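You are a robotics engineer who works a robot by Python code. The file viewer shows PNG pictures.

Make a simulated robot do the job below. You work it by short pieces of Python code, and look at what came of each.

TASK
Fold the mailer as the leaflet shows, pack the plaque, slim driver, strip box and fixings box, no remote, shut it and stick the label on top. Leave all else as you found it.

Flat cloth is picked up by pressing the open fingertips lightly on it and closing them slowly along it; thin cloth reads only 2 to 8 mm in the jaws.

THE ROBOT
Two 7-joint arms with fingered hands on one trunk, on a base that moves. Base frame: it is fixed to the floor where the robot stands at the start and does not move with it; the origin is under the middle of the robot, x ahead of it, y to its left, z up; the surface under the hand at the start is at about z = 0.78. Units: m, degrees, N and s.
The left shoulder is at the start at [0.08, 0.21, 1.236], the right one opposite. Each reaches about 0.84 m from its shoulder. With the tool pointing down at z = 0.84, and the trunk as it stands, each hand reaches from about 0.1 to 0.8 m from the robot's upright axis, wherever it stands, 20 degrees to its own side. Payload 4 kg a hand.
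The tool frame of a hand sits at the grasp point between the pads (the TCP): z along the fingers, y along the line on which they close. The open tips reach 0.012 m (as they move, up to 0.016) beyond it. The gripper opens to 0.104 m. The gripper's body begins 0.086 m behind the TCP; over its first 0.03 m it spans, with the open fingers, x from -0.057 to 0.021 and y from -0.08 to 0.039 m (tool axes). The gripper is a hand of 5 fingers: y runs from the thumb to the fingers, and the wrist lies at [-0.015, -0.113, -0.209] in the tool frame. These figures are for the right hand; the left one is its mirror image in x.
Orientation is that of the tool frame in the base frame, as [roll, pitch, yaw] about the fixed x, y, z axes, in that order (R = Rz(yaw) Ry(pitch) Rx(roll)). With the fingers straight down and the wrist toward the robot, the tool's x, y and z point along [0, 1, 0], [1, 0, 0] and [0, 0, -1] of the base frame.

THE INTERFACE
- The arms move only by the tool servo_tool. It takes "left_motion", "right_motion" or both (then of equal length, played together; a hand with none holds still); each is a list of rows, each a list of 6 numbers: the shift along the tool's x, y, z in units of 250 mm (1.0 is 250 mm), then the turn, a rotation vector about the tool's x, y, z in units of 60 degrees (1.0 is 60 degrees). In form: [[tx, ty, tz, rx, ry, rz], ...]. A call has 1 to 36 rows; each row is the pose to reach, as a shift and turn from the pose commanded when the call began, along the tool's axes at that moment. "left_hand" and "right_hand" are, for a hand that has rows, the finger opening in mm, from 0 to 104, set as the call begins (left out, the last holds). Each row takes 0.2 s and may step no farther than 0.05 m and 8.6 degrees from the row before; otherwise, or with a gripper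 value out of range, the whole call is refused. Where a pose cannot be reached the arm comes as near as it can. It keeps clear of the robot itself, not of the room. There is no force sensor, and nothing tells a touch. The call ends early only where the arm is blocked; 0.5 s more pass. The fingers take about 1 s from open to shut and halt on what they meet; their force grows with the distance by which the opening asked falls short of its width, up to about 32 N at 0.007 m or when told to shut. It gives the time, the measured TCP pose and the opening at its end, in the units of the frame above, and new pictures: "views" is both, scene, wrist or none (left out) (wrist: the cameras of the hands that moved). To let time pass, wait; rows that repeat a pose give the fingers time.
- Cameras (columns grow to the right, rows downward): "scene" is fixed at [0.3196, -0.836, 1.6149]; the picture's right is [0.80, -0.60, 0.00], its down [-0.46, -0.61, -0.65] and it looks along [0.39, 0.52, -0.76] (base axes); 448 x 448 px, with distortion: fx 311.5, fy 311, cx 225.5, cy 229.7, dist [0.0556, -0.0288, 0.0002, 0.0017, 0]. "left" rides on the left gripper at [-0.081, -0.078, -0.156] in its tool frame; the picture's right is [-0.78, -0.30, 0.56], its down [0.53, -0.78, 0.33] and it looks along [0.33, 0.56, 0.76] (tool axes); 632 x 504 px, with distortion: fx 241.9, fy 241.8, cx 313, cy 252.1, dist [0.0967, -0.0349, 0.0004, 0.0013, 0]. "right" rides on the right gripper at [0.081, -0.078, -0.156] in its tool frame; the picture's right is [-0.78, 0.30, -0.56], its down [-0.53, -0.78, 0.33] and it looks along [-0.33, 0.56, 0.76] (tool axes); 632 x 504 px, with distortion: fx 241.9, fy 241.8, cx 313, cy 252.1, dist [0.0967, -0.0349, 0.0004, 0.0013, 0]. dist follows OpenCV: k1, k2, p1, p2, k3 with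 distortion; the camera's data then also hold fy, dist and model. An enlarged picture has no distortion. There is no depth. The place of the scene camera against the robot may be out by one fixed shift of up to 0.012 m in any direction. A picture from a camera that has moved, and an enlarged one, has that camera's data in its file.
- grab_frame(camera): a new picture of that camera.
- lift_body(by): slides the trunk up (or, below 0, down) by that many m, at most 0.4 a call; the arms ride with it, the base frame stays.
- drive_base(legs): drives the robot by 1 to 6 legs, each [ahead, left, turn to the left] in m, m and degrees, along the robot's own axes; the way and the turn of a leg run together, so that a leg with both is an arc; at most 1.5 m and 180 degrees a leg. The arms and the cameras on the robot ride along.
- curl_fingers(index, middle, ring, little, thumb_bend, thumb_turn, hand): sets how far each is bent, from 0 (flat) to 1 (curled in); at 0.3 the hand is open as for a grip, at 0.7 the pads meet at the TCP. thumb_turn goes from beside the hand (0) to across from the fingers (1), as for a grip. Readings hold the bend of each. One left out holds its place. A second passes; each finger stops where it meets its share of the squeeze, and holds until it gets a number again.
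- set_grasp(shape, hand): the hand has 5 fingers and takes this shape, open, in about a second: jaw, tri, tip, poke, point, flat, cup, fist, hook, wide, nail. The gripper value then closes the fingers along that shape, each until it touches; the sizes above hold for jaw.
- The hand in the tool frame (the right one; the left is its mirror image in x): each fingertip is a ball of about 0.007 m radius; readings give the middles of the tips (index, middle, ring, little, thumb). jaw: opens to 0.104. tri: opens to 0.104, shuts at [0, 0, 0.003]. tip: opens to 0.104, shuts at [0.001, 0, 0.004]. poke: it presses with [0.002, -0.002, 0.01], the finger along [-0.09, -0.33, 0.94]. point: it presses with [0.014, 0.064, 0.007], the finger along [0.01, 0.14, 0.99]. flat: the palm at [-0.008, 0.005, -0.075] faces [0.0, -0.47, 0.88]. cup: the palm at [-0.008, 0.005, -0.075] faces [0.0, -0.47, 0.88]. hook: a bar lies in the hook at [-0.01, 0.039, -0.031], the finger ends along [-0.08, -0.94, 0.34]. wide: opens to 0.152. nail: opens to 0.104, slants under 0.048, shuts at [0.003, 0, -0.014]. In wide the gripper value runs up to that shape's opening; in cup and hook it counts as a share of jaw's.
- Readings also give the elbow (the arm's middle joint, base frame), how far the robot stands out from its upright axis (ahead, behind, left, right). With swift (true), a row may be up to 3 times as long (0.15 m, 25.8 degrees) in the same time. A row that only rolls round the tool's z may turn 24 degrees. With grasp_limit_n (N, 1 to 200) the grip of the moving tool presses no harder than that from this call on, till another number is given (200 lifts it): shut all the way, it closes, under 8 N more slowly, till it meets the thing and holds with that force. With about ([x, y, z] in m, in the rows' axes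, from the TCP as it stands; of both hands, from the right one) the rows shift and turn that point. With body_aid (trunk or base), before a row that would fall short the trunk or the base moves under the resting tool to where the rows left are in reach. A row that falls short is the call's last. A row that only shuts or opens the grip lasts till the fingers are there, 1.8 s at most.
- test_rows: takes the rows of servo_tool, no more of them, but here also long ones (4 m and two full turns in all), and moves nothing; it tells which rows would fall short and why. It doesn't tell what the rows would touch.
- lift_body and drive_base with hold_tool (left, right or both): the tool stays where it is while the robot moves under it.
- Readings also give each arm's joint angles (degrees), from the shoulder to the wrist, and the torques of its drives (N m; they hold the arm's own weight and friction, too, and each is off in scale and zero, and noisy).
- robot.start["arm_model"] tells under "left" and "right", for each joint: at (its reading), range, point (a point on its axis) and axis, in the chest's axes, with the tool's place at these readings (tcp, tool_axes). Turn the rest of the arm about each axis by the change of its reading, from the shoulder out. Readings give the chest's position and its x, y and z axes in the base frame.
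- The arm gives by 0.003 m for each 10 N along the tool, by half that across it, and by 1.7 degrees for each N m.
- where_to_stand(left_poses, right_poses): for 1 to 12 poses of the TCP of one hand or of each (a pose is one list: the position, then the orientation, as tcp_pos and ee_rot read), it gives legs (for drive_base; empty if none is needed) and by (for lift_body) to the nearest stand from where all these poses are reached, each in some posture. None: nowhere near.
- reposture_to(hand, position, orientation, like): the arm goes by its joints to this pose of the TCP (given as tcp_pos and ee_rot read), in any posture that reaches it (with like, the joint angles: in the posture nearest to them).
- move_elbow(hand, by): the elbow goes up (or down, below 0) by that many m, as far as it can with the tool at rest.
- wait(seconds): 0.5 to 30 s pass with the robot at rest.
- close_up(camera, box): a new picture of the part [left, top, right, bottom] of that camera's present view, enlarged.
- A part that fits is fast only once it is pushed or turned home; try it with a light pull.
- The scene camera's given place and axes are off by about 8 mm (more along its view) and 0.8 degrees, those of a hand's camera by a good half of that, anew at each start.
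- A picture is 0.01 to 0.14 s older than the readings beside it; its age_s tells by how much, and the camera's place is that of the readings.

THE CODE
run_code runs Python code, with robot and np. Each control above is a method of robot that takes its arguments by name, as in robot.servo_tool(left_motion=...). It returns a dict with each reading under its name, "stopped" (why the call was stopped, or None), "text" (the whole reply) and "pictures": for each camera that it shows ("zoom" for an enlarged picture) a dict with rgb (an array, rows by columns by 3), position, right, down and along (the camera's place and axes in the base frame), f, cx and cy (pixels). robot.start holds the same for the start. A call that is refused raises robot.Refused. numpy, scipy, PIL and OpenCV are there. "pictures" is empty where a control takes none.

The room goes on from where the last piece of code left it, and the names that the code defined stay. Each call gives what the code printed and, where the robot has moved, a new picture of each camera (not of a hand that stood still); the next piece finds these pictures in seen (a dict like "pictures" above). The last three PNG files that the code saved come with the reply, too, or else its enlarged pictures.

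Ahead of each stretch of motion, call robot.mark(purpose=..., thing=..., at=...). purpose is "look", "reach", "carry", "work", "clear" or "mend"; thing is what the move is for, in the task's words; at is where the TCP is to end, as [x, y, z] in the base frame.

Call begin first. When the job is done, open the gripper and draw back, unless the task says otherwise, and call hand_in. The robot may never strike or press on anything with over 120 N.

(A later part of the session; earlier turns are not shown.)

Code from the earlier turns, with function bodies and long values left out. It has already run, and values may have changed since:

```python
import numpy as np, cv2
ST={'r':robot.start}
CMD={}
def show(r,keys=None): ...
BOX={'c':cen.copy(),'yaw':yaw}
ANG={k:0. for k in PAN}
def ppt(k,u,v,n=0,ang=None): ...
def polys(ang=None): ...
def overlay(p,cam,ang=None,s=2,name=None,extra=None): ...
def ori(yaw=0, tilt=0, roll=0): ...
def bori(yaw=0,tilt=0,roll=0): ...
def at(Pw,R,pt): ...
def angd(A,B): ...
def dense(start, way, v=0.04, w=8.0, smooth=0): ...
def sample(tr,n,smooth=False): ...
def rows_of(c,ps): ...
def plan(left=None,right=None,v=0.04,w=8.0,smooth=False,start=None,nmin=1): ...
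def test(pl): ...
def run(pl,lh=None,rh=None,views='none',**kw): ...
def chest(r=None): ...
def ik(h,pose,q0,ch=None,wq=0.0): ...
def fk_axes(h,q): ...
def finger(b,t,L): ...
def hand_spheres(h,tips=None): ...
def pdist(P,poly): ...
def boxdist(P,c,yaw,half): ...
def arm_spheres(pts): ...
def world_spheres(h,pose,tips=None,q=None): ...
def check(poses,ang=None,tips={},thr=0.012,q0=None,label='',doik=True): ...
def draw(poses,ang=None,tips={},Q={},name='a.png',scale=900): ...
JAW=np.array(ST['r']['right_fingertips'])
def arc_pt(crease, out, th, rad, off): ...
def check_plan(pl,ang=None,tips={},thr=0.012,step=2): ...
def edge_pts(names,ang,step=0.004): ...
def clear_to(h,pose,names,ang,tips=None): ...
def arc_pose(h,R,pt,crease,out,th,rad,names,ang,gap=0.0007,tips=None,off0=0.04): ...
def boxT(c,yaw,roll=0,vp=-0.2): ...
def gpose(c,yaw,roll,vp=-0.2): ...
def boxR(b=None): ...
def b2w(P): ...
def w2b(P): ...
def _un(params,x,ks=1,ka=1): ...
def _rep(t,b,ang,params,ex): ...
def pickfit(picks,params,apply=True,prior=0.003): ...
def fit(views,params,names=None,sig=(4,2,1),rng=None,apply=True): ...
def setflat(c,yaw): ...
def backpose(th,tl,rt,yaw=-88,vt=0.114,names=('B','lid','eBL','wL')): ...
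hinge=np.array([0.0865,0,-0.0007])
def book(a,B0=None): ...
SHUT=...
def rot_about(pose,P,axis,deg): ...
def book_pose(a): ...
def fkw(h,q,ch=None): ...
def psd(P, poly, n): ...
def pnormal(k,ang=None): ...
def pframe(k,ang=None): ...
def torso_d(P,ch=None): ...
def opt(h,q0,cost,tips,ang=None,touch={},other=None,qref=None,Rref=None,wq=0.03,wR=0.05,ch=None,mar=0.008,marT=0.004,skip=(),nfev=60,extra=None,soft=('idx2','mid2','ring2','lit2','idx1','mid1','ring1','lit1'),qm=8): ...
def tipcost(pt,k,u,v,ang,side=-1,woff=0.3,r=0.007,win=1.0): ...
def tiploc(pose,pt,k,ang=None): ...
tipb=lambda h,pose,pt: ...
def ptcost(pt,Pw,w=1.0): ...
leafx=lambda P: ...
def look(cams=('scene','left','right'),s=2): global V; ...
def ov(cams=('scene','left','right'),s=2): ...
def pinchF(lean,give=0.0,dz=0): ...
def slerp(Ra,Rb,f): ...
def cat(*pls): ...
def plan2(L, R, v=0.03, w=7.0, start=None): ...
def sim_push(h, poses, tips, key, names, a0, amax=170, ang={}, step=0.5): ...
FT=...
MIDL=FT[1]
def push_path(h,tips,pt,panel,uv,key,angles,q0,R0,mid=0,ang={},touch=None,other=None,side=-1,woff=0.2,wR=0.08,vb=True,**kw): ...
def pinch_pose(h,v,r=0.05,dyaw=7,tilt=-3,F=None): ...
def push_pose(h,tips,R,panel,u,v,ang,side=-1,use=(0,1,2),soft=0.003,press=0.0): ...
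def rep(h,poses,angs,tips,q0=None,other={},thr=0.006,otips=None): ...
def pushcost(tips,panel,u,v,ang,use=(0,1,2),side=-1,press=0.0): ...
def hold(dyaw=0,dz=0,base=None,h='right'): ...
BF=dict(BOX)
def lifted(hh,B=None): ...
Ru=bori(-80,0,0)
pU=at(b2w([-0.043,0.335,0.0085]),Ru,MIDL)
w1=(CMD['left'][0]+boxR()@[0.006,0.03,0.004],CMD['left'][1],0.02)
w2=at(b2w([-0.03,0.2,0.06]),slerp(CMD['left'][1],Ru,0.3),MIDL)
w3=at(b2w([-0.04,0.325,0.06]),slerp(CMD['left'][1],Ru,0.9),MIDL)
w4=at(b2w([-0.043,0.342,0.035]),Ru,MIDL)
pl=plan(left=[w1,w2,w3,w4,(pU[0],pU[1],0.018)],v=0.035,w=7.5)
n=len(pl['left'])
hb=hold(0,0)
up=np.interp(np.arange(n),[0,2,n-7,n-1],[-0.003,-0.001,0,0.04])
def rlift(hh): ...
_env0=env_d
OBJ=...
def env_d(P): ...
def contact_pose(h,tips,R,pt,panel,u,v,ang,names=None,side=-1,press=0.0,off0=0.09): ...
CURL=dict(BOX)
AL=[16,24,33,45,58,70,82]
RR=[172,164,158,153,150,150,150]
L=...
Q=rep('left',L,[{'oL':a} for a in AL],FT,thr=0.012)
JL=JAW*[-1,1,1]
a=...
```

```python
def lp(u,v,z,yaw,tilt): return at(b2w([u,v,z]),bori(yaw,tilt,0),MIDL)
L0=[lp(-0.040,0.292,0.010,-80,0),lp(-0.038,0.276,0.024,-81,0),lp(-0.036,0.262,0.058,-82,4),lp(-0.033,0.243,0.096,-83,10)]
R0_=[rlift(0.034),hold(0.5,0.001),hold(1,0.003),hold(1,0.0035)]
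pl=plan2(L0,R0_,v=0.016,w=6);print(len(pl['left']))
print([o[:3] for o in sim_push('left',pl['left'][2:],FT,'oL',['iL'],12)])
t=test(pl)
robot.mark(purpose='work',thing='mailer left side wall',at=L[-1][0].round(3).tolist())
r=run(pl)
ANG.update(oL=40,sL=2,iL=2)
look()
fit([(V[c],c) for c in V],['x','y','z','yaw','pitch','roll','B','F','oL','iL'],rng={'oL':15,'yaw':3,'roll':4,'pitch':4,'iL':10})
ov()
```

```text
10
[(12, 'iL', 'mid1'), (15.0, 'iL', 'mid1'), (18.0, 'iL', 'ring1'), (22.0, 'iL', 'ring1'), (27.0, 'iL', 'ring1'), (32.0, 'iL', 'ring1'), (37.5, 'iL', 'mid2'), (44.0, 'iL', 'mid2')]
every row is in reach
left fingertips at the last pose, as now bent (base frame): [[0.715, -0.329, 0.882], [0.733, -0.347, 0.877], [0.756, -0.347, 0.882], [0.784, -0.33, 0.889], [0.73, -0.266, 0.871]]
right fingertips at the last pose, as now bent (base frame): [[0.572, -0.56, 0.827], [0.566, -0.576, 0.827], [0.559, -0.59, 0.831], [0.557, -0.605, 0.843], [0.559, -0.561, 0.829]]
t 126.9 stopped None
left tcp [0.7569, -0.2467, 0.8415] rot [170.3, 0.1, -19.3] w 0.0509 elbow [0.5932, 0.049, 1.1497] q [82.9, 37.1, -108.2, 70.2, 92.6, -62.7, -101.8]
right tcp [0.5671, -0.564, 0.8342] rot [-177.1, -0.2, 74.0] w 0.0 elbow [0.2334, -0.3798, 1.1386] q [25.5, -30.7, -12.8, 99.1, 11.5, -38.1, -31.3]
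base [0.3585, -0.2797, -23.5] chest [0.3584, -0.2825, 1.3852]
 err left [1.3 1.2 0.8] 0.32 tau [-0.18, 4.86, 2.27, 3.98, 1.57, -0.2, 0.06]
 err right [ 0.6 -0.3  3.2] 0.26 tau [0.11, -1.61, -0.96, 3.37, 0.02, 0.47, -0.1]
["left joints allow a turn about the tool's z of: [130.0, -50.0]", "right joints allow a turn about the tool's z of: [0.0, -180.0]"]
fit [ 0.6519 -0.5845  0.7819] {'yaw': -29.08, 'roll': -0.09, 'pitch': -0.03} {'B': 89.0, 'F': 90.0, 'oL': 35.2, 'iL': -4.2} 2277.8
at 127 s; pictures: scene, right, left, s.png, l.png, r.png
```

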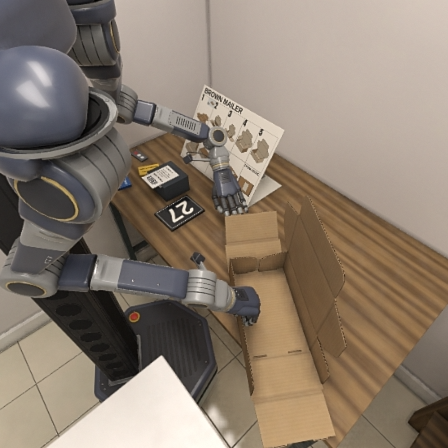

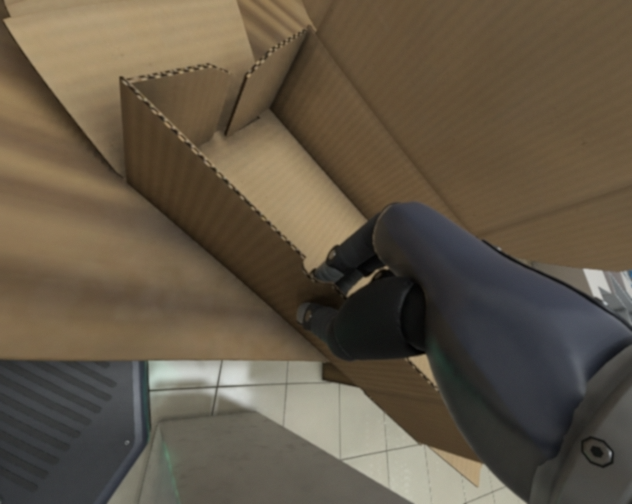

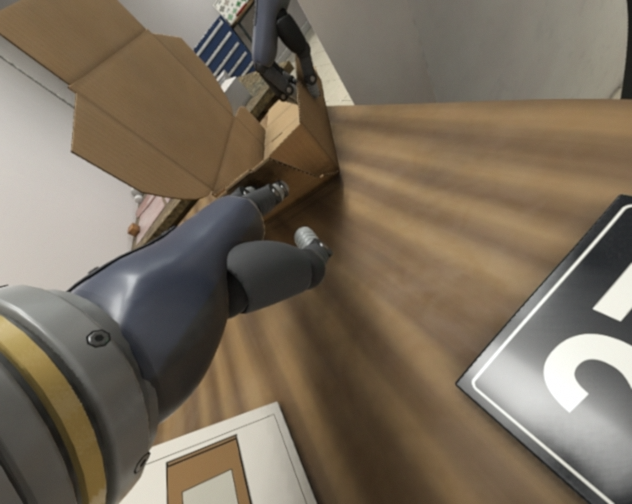

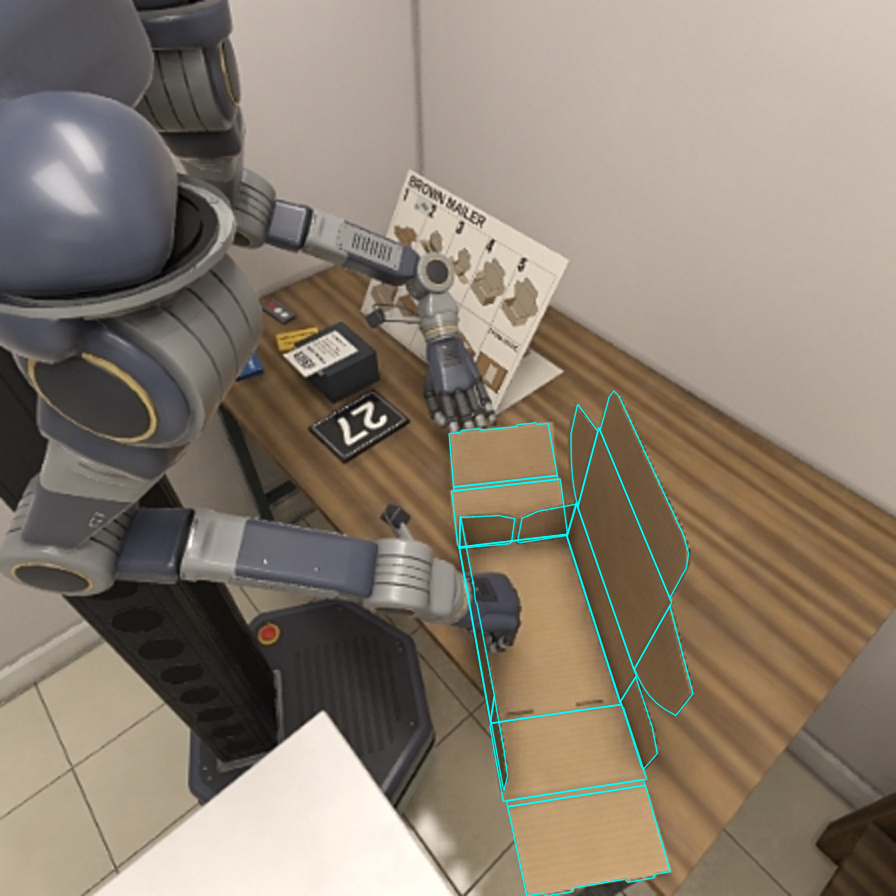

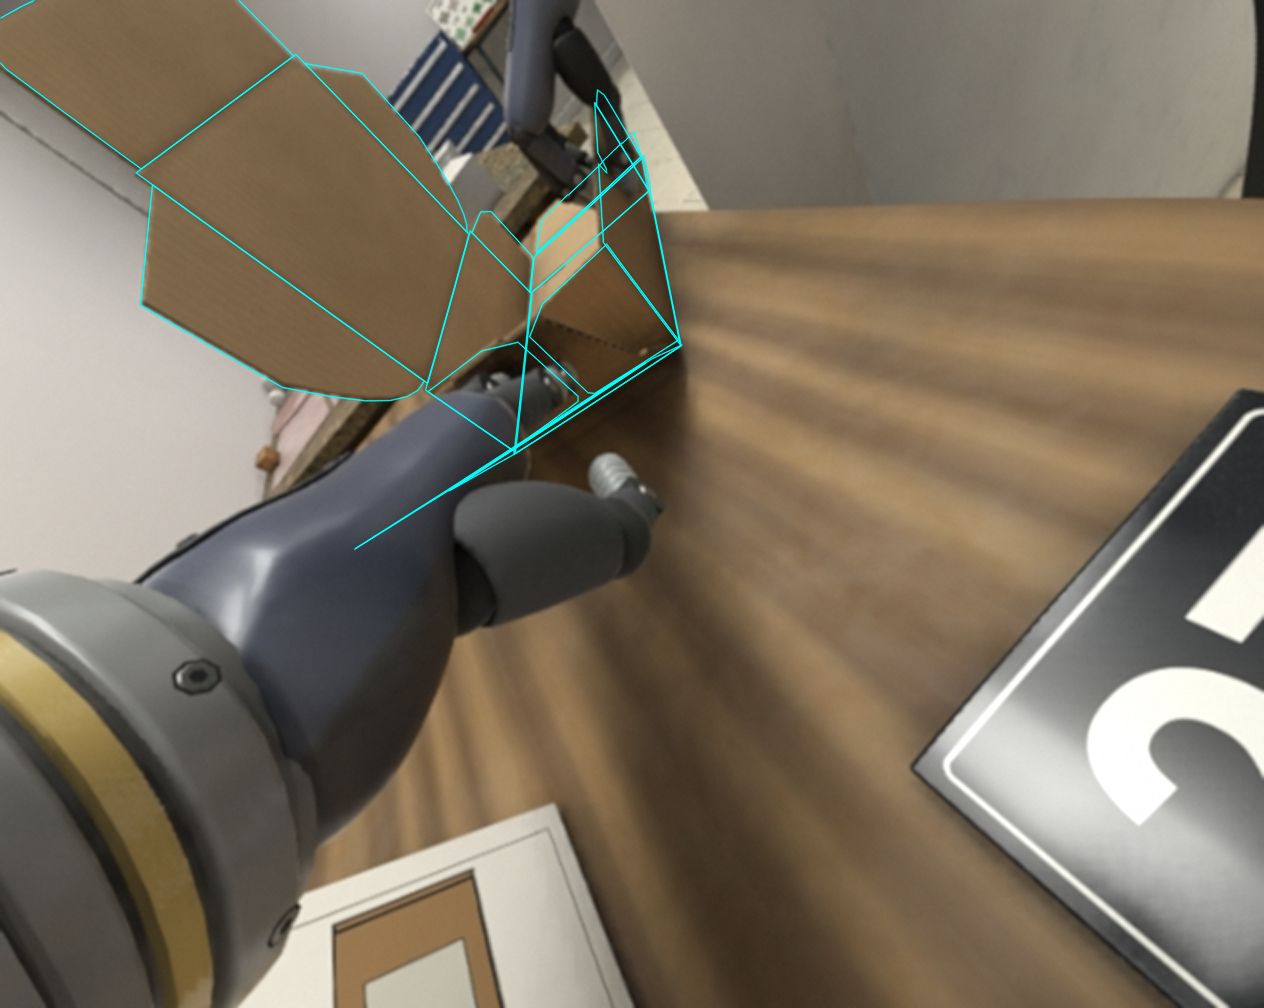

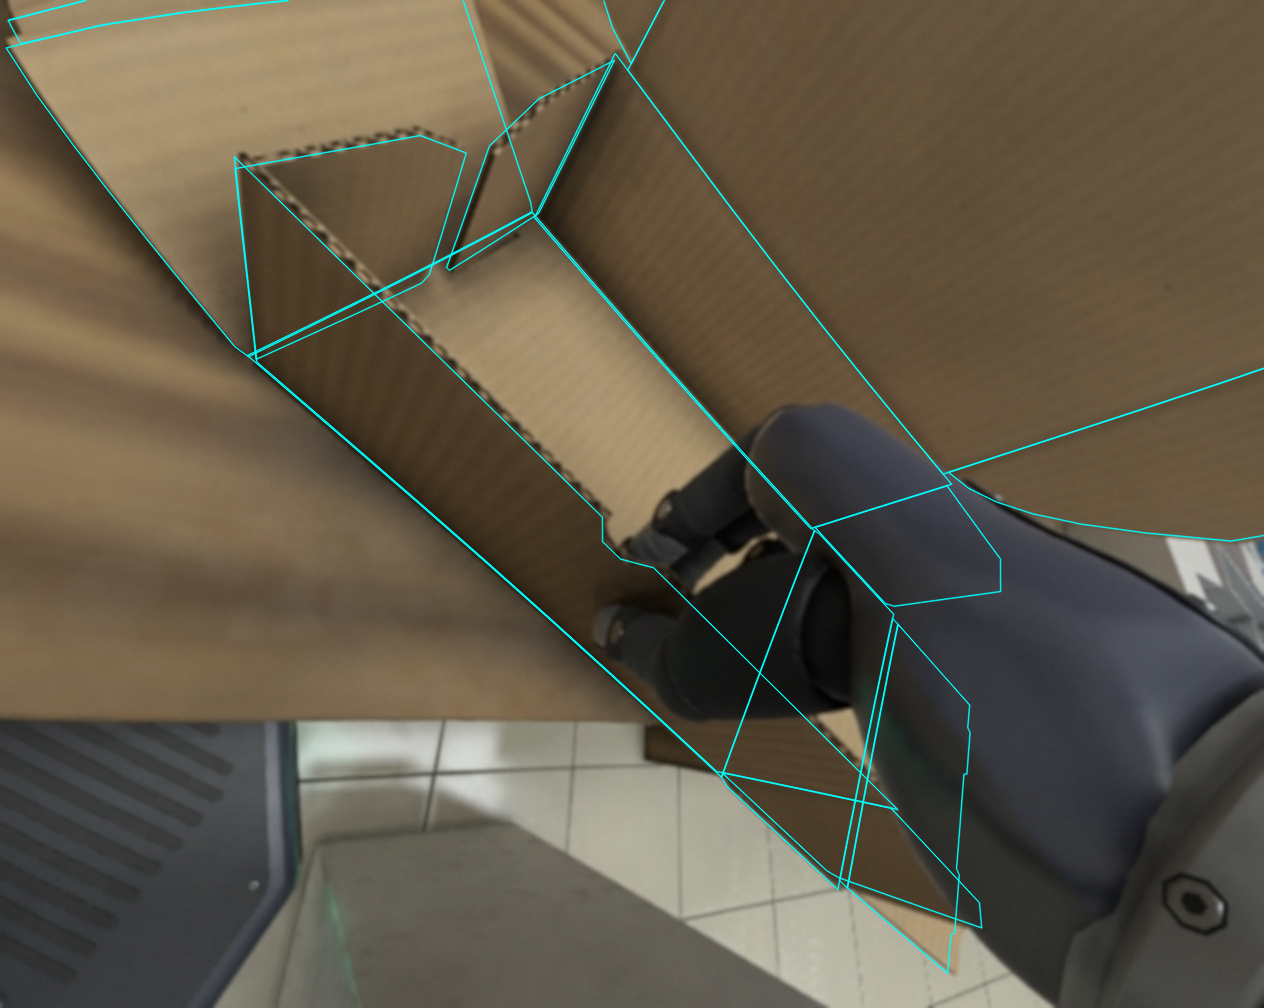

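```python
setflat(BOX['c'][:2],-28.5);ANG.update(oL=37,sL=4,iL=4)
print([tiploc(CMD['left'],FT[i],'iL').round().tolist() for i in range(4)])
AL=[48,60,72,83]
L=[contact_pose('left',FT,bori(np.interp(a,[37,82],[-82,-87]),np.interp(a,[37,82],[10,26]),0),MIDL,'iL',np.interp(a,[37,70],[-48,-32]),133.5+152,{'oL':a}) for a in AL]
Q=rep('left',L,[{'oL':a} for a in AL],FT,thr=0.012)
pl=plan2(L,[hold(y,0.0035) for y in (2,3,3.5,3.5)],v=0.018,w=6);t=test(pl)
r=run(pl)
ANG.update(oL=80,sL=4,iL=4)
look()
fit([(V[c],c) for c in V],['x','y','yaw','B','F','oL','iL'],rng={'oL':12,'yaw':3,'iL':12})
ov()
```

```text
[[-67.0, 290.0, -3.0], [-43.0, 282.0, 1.0], [-22.0, 294.0, -7.0], [-5.0, 318.0, -20.0]]
[48] l q[80, 36, -105, 68, 96, -66, -106] el[0.6, 0.04, 1.15]; l.mid2-iL 2
[60] l q[76, 35, -102, 67, 99, -67, -106] el[0.61, 0.03, 1.14]; l.mid2-iL 2
[72] l q[71, 33, -99, 65, 102, -68, -108] el[0.61, 0.01, 1.13]; l.mid2-iL 1
[83] l q[67, 30, -97, 63, 104, -68, -110] el[0.61, -0.0, 1.13]; l.mid2-iL 1
every row is in reach
left fingertips at the last pose, as now bent (base frame): [[0.682, -0.416, 0.932], [0.697, -0.436, 0.937], [0.721, -0.437, 0.934], [0.751, -0.423, 0.934], [0.702, -0.359, 0.905]]
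right fingertips at the last pose, as now bent (base frame): [[0.572, -0.56, 0.827], [0.567, -0.575, 0.827], [0.559, -0.59, 0.832], [0.559, -0.605, 0.843], [0.559, -0.562, 0.829]]
t 128.9 stopped None
left tcp [0.7237, -0.3507, 0.8693] rot [153.9, 0.1, -25.4] w 0.0508 elbow [0.6098, -0.0058, 1.1253] q [68.0, 29.6, -97.2, 63.7, 102.8, -67.9, -109.1]
right tcp [0.5671, -0.5641, 0.8341] rot [-177.1, 0.1, 76.3] w 0.0 elbow [0.2288, -0.3873, 1.1351] q [23.7, -30.1, -11.5, 99.0, 13.1, -38.8, -33.5]
base [0.3585, -0.2797, -23.5] chest [0.3584, -0.2828, 1.3853]
 err left [-0.8  1.9  0.5] 0.17 tau [-0.26, 4.01, 1.81, 4.23, 1.54, -0.3, -0.03]
 err right [ 0.6 -0.5  3.1] 0.37 tau [0.07, -1.39, -0.68, 3.33, 0.0, 0.55, -0.21]
["left joints allow a turn about the tool's z of: [100.0, -60.0]", "right joints allow a turn about the tool's z of: [0.0, -170.0]"]
fit [ 0.6513 -0.5845  0.7825] {'yaw': -28.96, 'roll': 0.0, 'pitch': 0.0} {'B': 88.8, 'F': 90.2, 'oL': 80.3, 'iL': 10.8} 2023.6
at 129 s; pictures: scene, left, s.png, l.png, r.png
```

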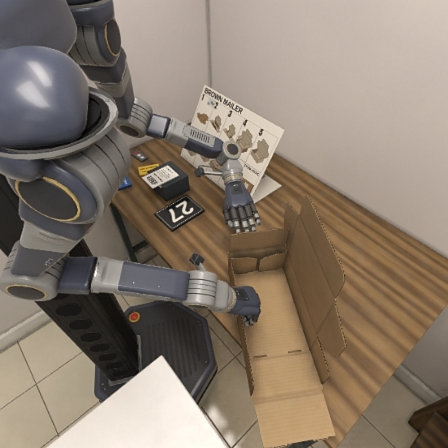

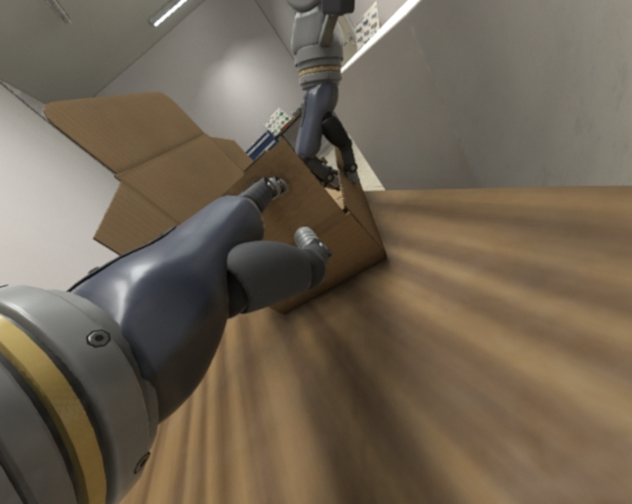

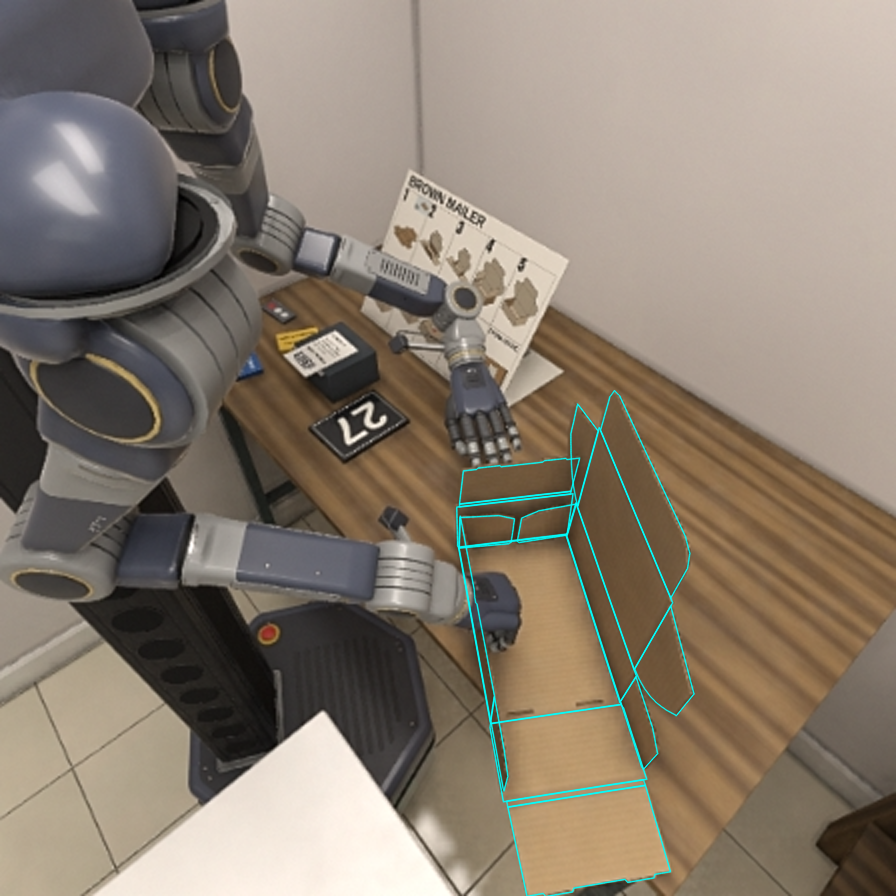

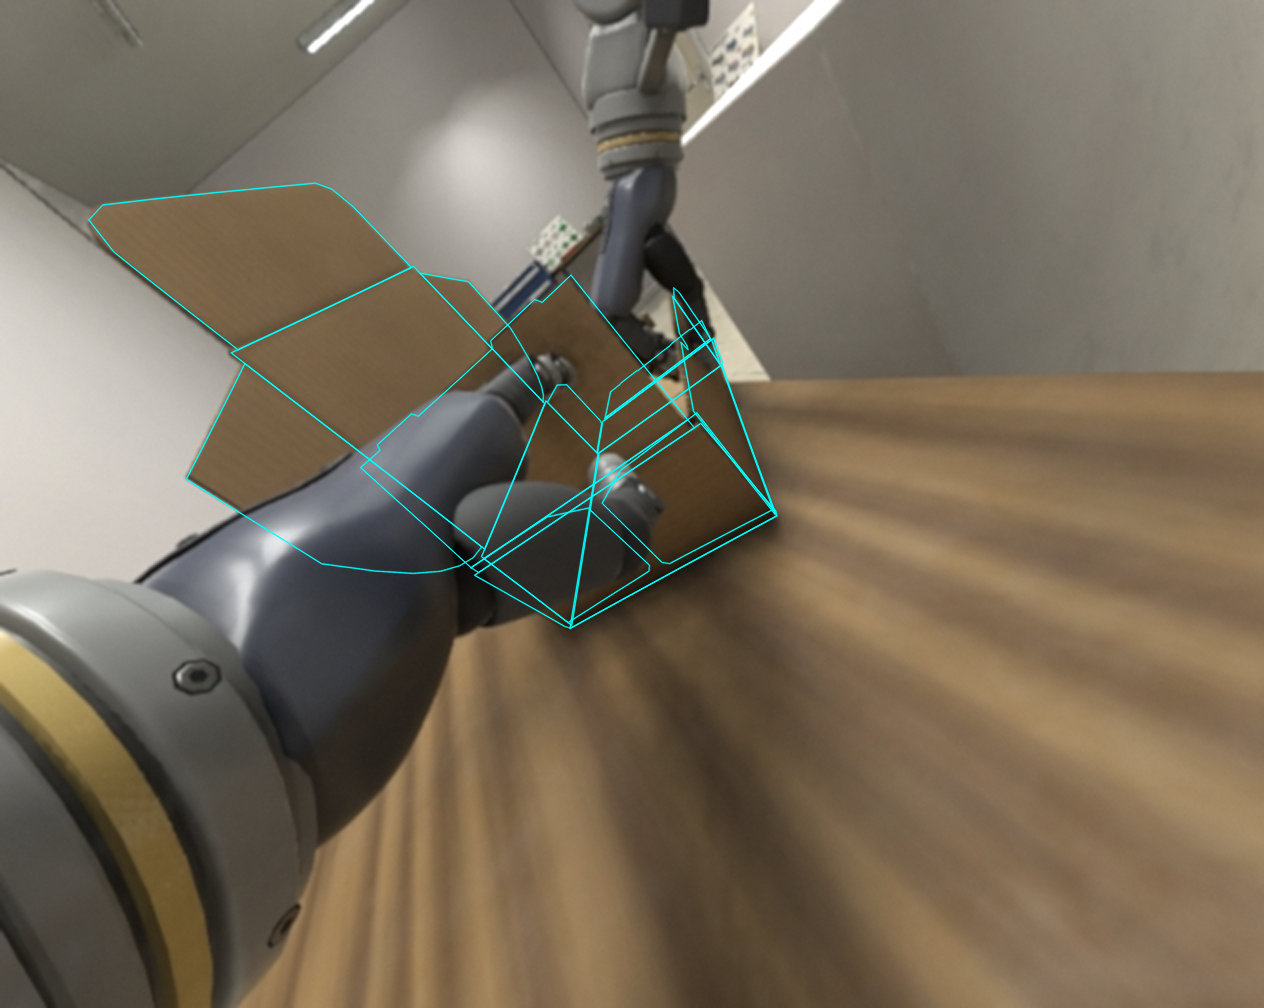

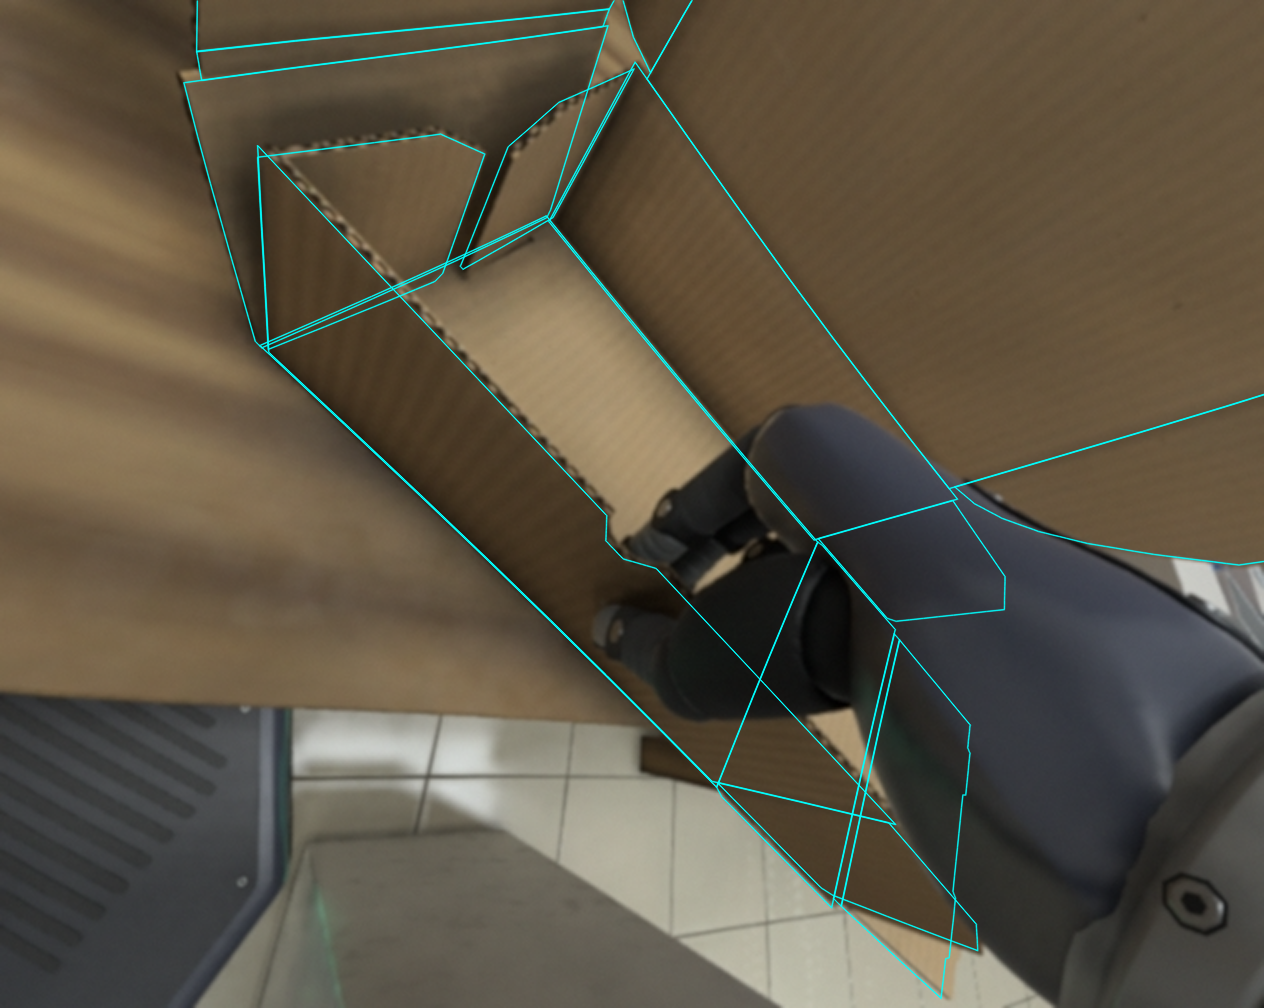

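```python
r=robot.set_grasp(shape='jaw',hand='left');show(r)
print(r['left_fingertips'])
JL=np.array(r['left_fingertips'])
ANG.update(oL=66,sL=3,iL=3)
look()
fit([(V[c],c) for c in V],['x','y','yaw','B','F','oL','iL'],rng={'oL':12,'yaw':2,'iL':12})
ov()
```

```text
t 129.8 stopped None
left tcp [0.7237, -0.3506, 0.8694] rot [153.9, 0.1, -25.4] w 0.1 elbow [0.6098, -0.0058, 1.1253] q [68.1, 29.6, -97.3, 63.7, 102.8, -67.9, -109.1]
right tcp [0.5674, -0.5649, 0.8333] rot [-177.1, 0.2, 76.2] w 0.0 elbow [0.2288, -0.3873, 1.1351] q [23.7, -30.2, -11.5, 99.0, 13.0, -38.8, -33.4]
base [0.3585, -0.2798, -23.5] chest [0.3582, -0.2813, 1.3852]
[[-0.0057, 0.0626, 0.0011], [0.0112, 0.0614, 0.0045], [0.0292, 0.0627, -0.0008], [0.0451, 0.0616, -0.0212], [-0.0025, -0.0545, 0.0027]]
fit [ 0.6499 -0.5842  0.7825] {'yaw': -28.93, 'roll': 0.0, 'pitch': 0.0} {'B': 88.6, 'F': 92.0, 'oL': 70.0, 'iL': 0.4} 1919.1
at 130 s; pictures: scene, left, s.png, l.png, r.png
```

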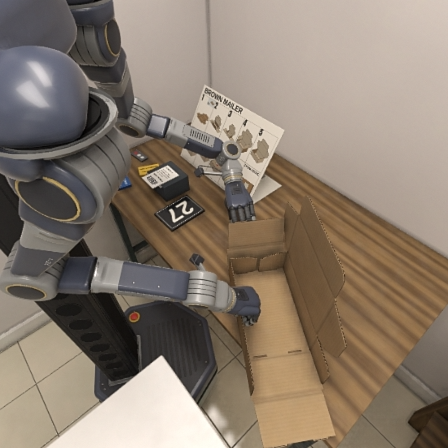

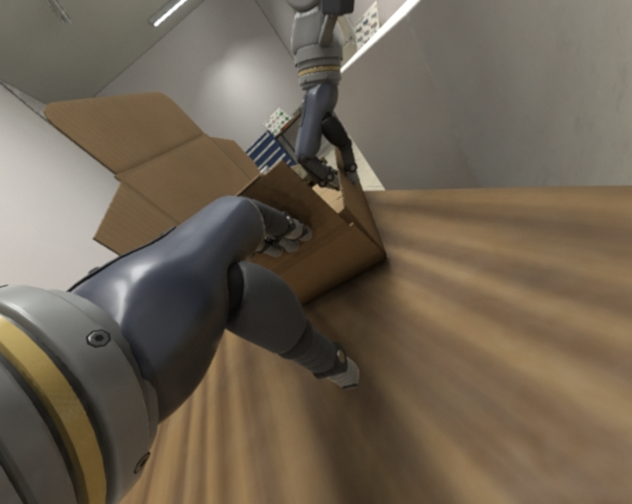

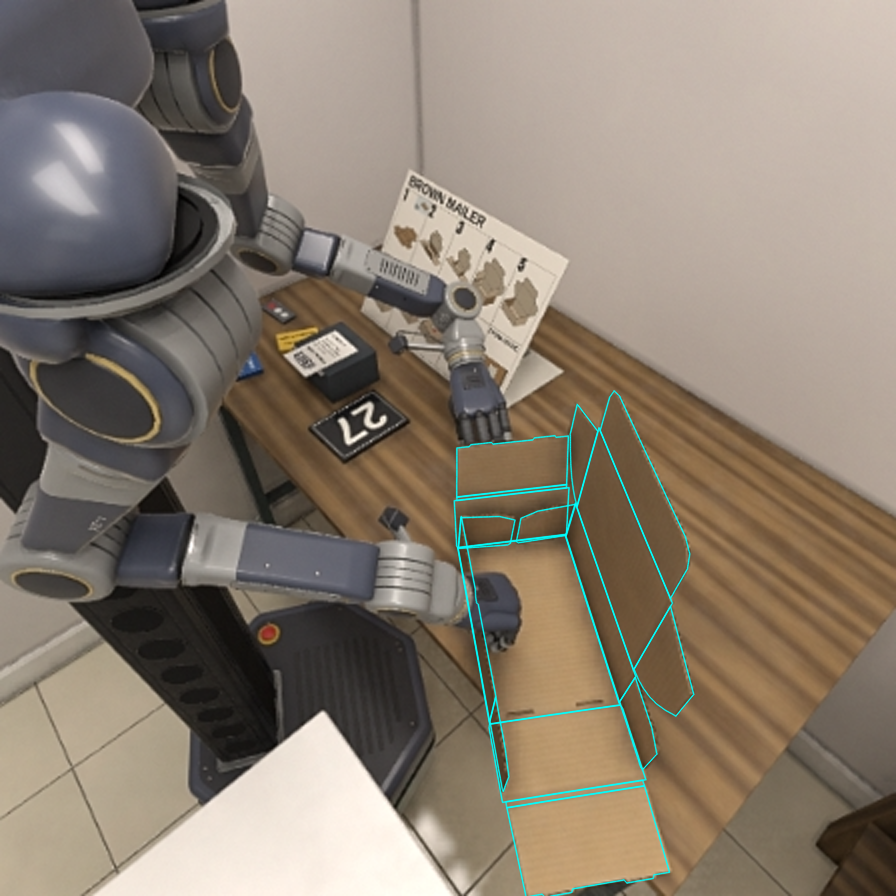

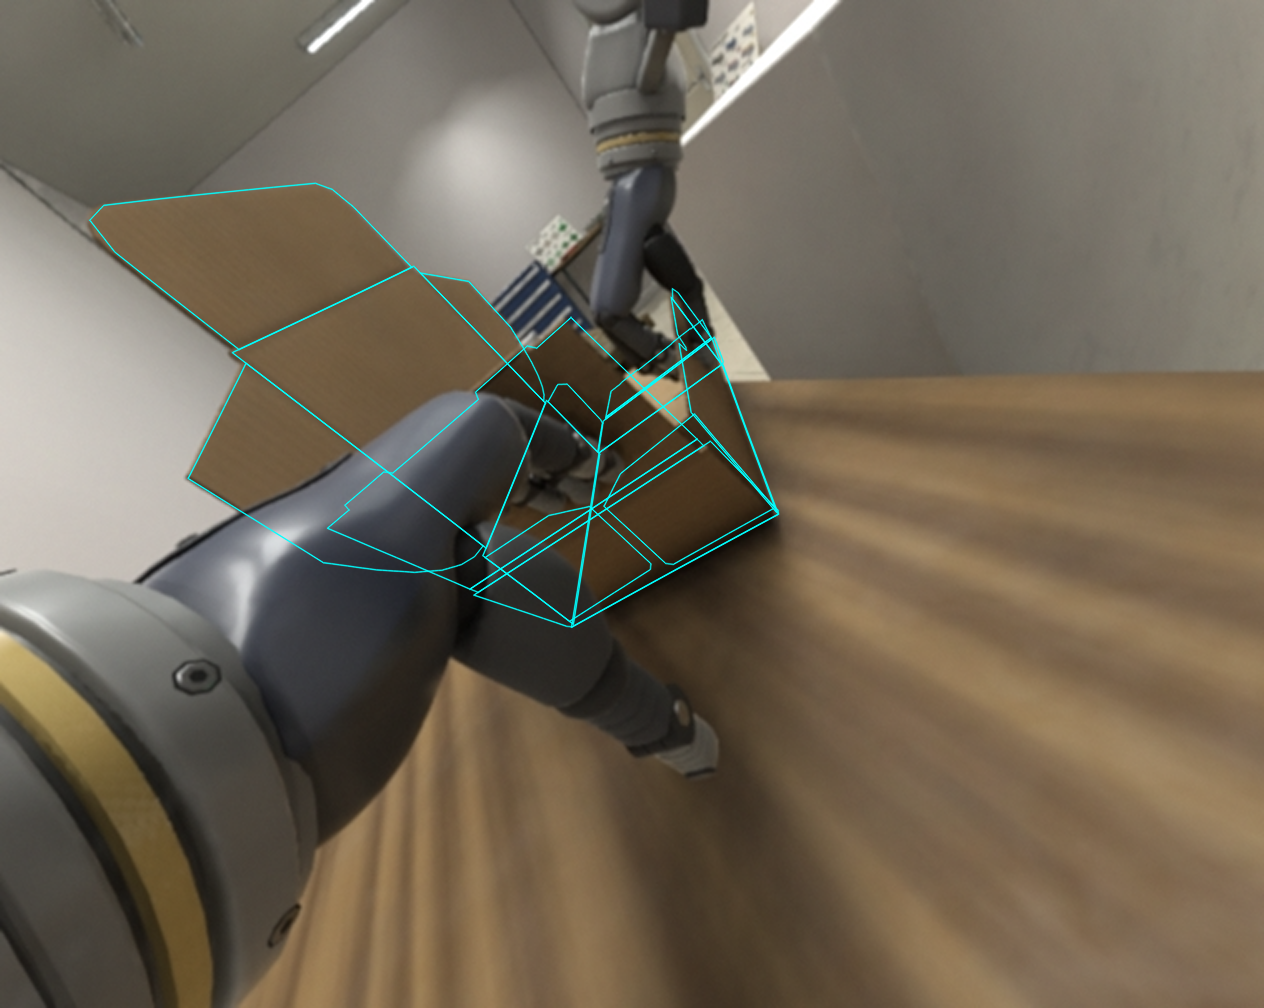

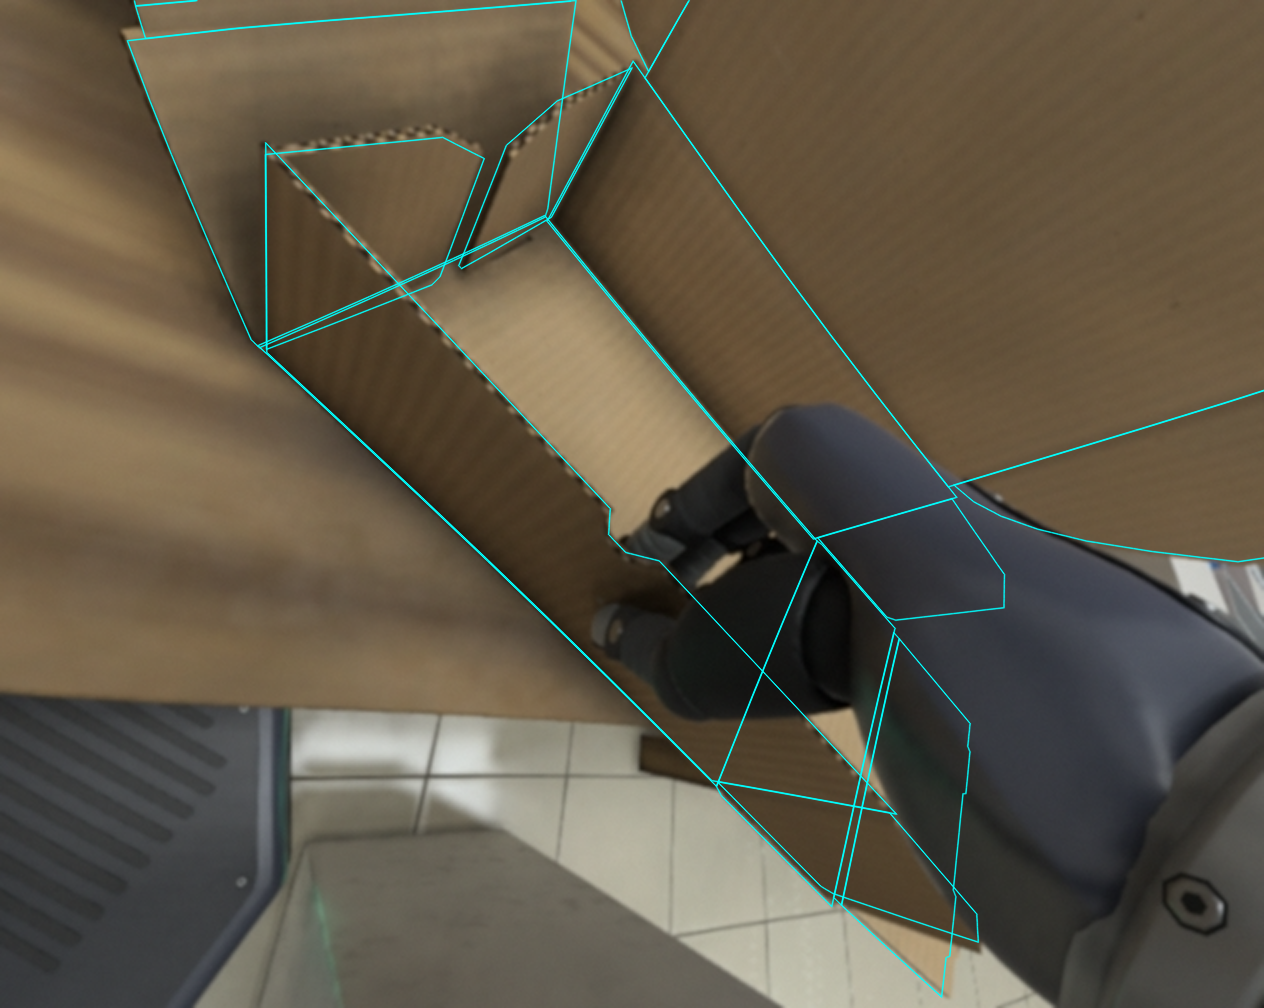

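```python
def jawtips(h,w):
    f=w/104.;O_=np.array([[0.006,0.059,0.003],[-0.011,0.059,0.004],[-0.028,0.06,0],[-0.043,0.057,-0.019],[0,-0.06,0.002]]);S_=np.array([[0.006,0.007,0.004],[-0.011,0.007,0.004],[-0.027,0.008,0],[-0.042,0.01,-0.012],[0,-0.008,0.003]])
    T=S_*(1-f)+O_*f;T[:,2]+=0.0045*np.sin(np.pi*f)
    return T*([-1,1,1] if h=='left' else [1,1,1])
def sang(s,al,psi):
    S='L' if s>0 else 'R';return {'o'+S:al,'s'+S:psi/2,'i'+S:psi/2}
def roll_pose(h,s,w,psi,rf,uc,gap=0.001,al=90,yawoff=0,press=0.0):
    T=jawtips(h,w);a=sang(s,al,psi);S='L' if s>0 else 'R'
    Pf=ppt('i'+S,uc,s*(228.5+rf),-8.5+press*1000,a);vt=0.1335+0.0015+0.0073+gap
    d=T[1,1:]-T[4,1:];D=np.linalg.norm(d);dv=vt-s*Pf[1];til=np.degrees(np.arccos(min(1,dv/D)))+np.degrees(np.arctan2(d[1],d[0]))
    return at(b2w(Pf),bori(-90*s+yawoff,til,0),T[1]),til,dv/D
W1=62;T1=jawtips('left',W1)
A=[(78,8,40),(86,16,45),(90,32,52),(90,52,56),(90,72,56)]
LA=[contact_pose('left',T1,bori(-88,28,0),T1[1],'iL',-26,228.5+rf,sang(1,al,ps),press=0.002) for al,ps,rf in A]
for p,(al,ps,rf) in zip(LA,A):
    S,N=world_spheres('left',p,T1);a=sang(1,al,ps);d=pdist(S[:,:3],polys(a)['iL'])-S[:,3];i=d.argmin();Rk,tk=pframe('iL',a)
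    print(al,ps,N[i],((S[i,:3]-tk)@Rk*1000).round(),tipb('left',p,T1[1]),tipb('left',p,T1[4]))
Bq=[(90,55),(108,60),(124,67)];LB=[]
for ps,rf in Bq:
    p,til,f=roll_pose('left',1,W1,ps,rf,-22,yawoff=1);LB.append(p);print(ps,round(til,1),round(f,2),tipb('left',p,T1[1]),tipb('left',p,T1[4]))
Q=rep('left',LA+LB,[sang(1,al,ps) for al,ps,rf in A]+[sang(1,90,ps) for ps,rf in Bq],T1,thr=0.006,other={'right':CMD['right']})
print(tipb('left',CMD['left'],T1[1]))
draw({'left':LB[0],'right':CMD['right']},sang(1,90,90),{'left':T1},{},'p0.png');draw({'left':LB[-1],'right':CMD['right']},sang(1,90,124),{'left':T1},{},'p1.png')
```

```text
78 8 mid1 [-26. 286.  -8.] [-0.026  0.166  0.131] [-0.039  0.235  0.097]
86 16 idx2 [-43. 274.  -6.] [-0.026  0.136  0.139] [-0.039  0.204  0.105]
90 32 mid2 [-26. 281.  -7.] [-0.026  0.109  0.141] [-0.039  0.177  0.106]
90 52 mid2 [-26. 284.  -7.] [-0.026  0.09   0.133] [-0.039  0.159  0.098]
90 72 mid2 [-26. 284.  -6.] [-0.026  0.078  0.116] [-0.039  0.147  0.081]
90 27.3 0.9 [-0.022  0.074  0.1  ] [-0.034  0.143  0.066]
108 16.5 0.96 [-0.022  0.069  0.081] [-0.034  0.143  0.06 ]
124 13.7 0.98 [-0.022  0.068  0.06 ] [-0.034  0.143  0.043]
[78, 4.0, 4.0] l q[63, 30, -95, 68, 103, -66, -103] el[0.62, -0.01, 1.13]; l.mid1-iL -0; r q[23, -29, -11, 98, 13, -39, -34] el[0.23, -0.39, 1.13]; r.idx2-F -2; LR idx2-palm 150
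[86, 8.0, 8.0] l q[60, 29, -95, 71, 102, -62, -99] el[0.62, -0.02, 1.12]; l.idx2-iL -0; r q[23, -29, -11, 98, 13, -39, -34] el[0.23, -0.39, 1.13]; r.idx2-F -2; LR idx2-palm 120
[90, 16.0, 16.0] l q[56, 28, -95, 72, 101, -59, -97] el[0.62, -0.03, 1.12]; l.mid2-iL -0; r q[23, -29, -11, 98, 13, -39, -34] el[0.23, -0.39, 1.13]; r.idx2-F -2; LR idx2-palm 94
[90, 26.0, 26.0] l q[51, 27, -93, 70, 101, -57, -97] el[0.63, -0.04, 1.12]; l.mid2-iL -0; r q[23, -29, -11, 98, 13, -39, -34] el[0.23, -0.39, 1.13]; r.idx2-F -2; LR idx2-palm 75
[90, 36.0, 36.0] l q[47, 26, -91, 66, 102, -55, -100] el[0.63, -0.05, 1.12]; l.mid2-iL -1; r q[23, -29, -11, 98, 13, -39, -34] el[0.23, -0.39, 1.13]; r.idx2-F -2; LR idx2-palm 65
[90, 45.0, 45.0] l q[41, 26, -87, 61, 104, -55, -103] el[0.63, -0.06, 1.12]; l.th1-oL 3; l.mid2-iL 1; r q[23, -29, -11, 98, 13, -39, -34] el[0.23, -0.39, 1.13]; r.idx2-F -2; LR mid1-idx0 63
[90, 54.0, 54.0] l q[36, 31, -93, 65, 94, -46, -87] el[0.66, -0.07, 1.13]; l.th1-oL 3; l.mid2-iL 1; r q[23, -29, -11, 98, 13, -39, -34] el[0.23, -0.39, 1.13]; r.idx2-F -2; LR mid1-idx0 57
[90, 62.0, 62.0] l q[33, 31, -93, 62, 93, -44, -87] el[0.67, -0.08, 1.13]; l.th1-oL 3; l.mid2-iL 2; r q[23, -29, -11, 98, 13, -39, -34] el[0.23, -0.39, 1.13]; r.idx2-F -2; LR mid0-idx0 57
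[-0.034  0.202  0.096]
at 130 s; pictures: p0.png, p1.png
```

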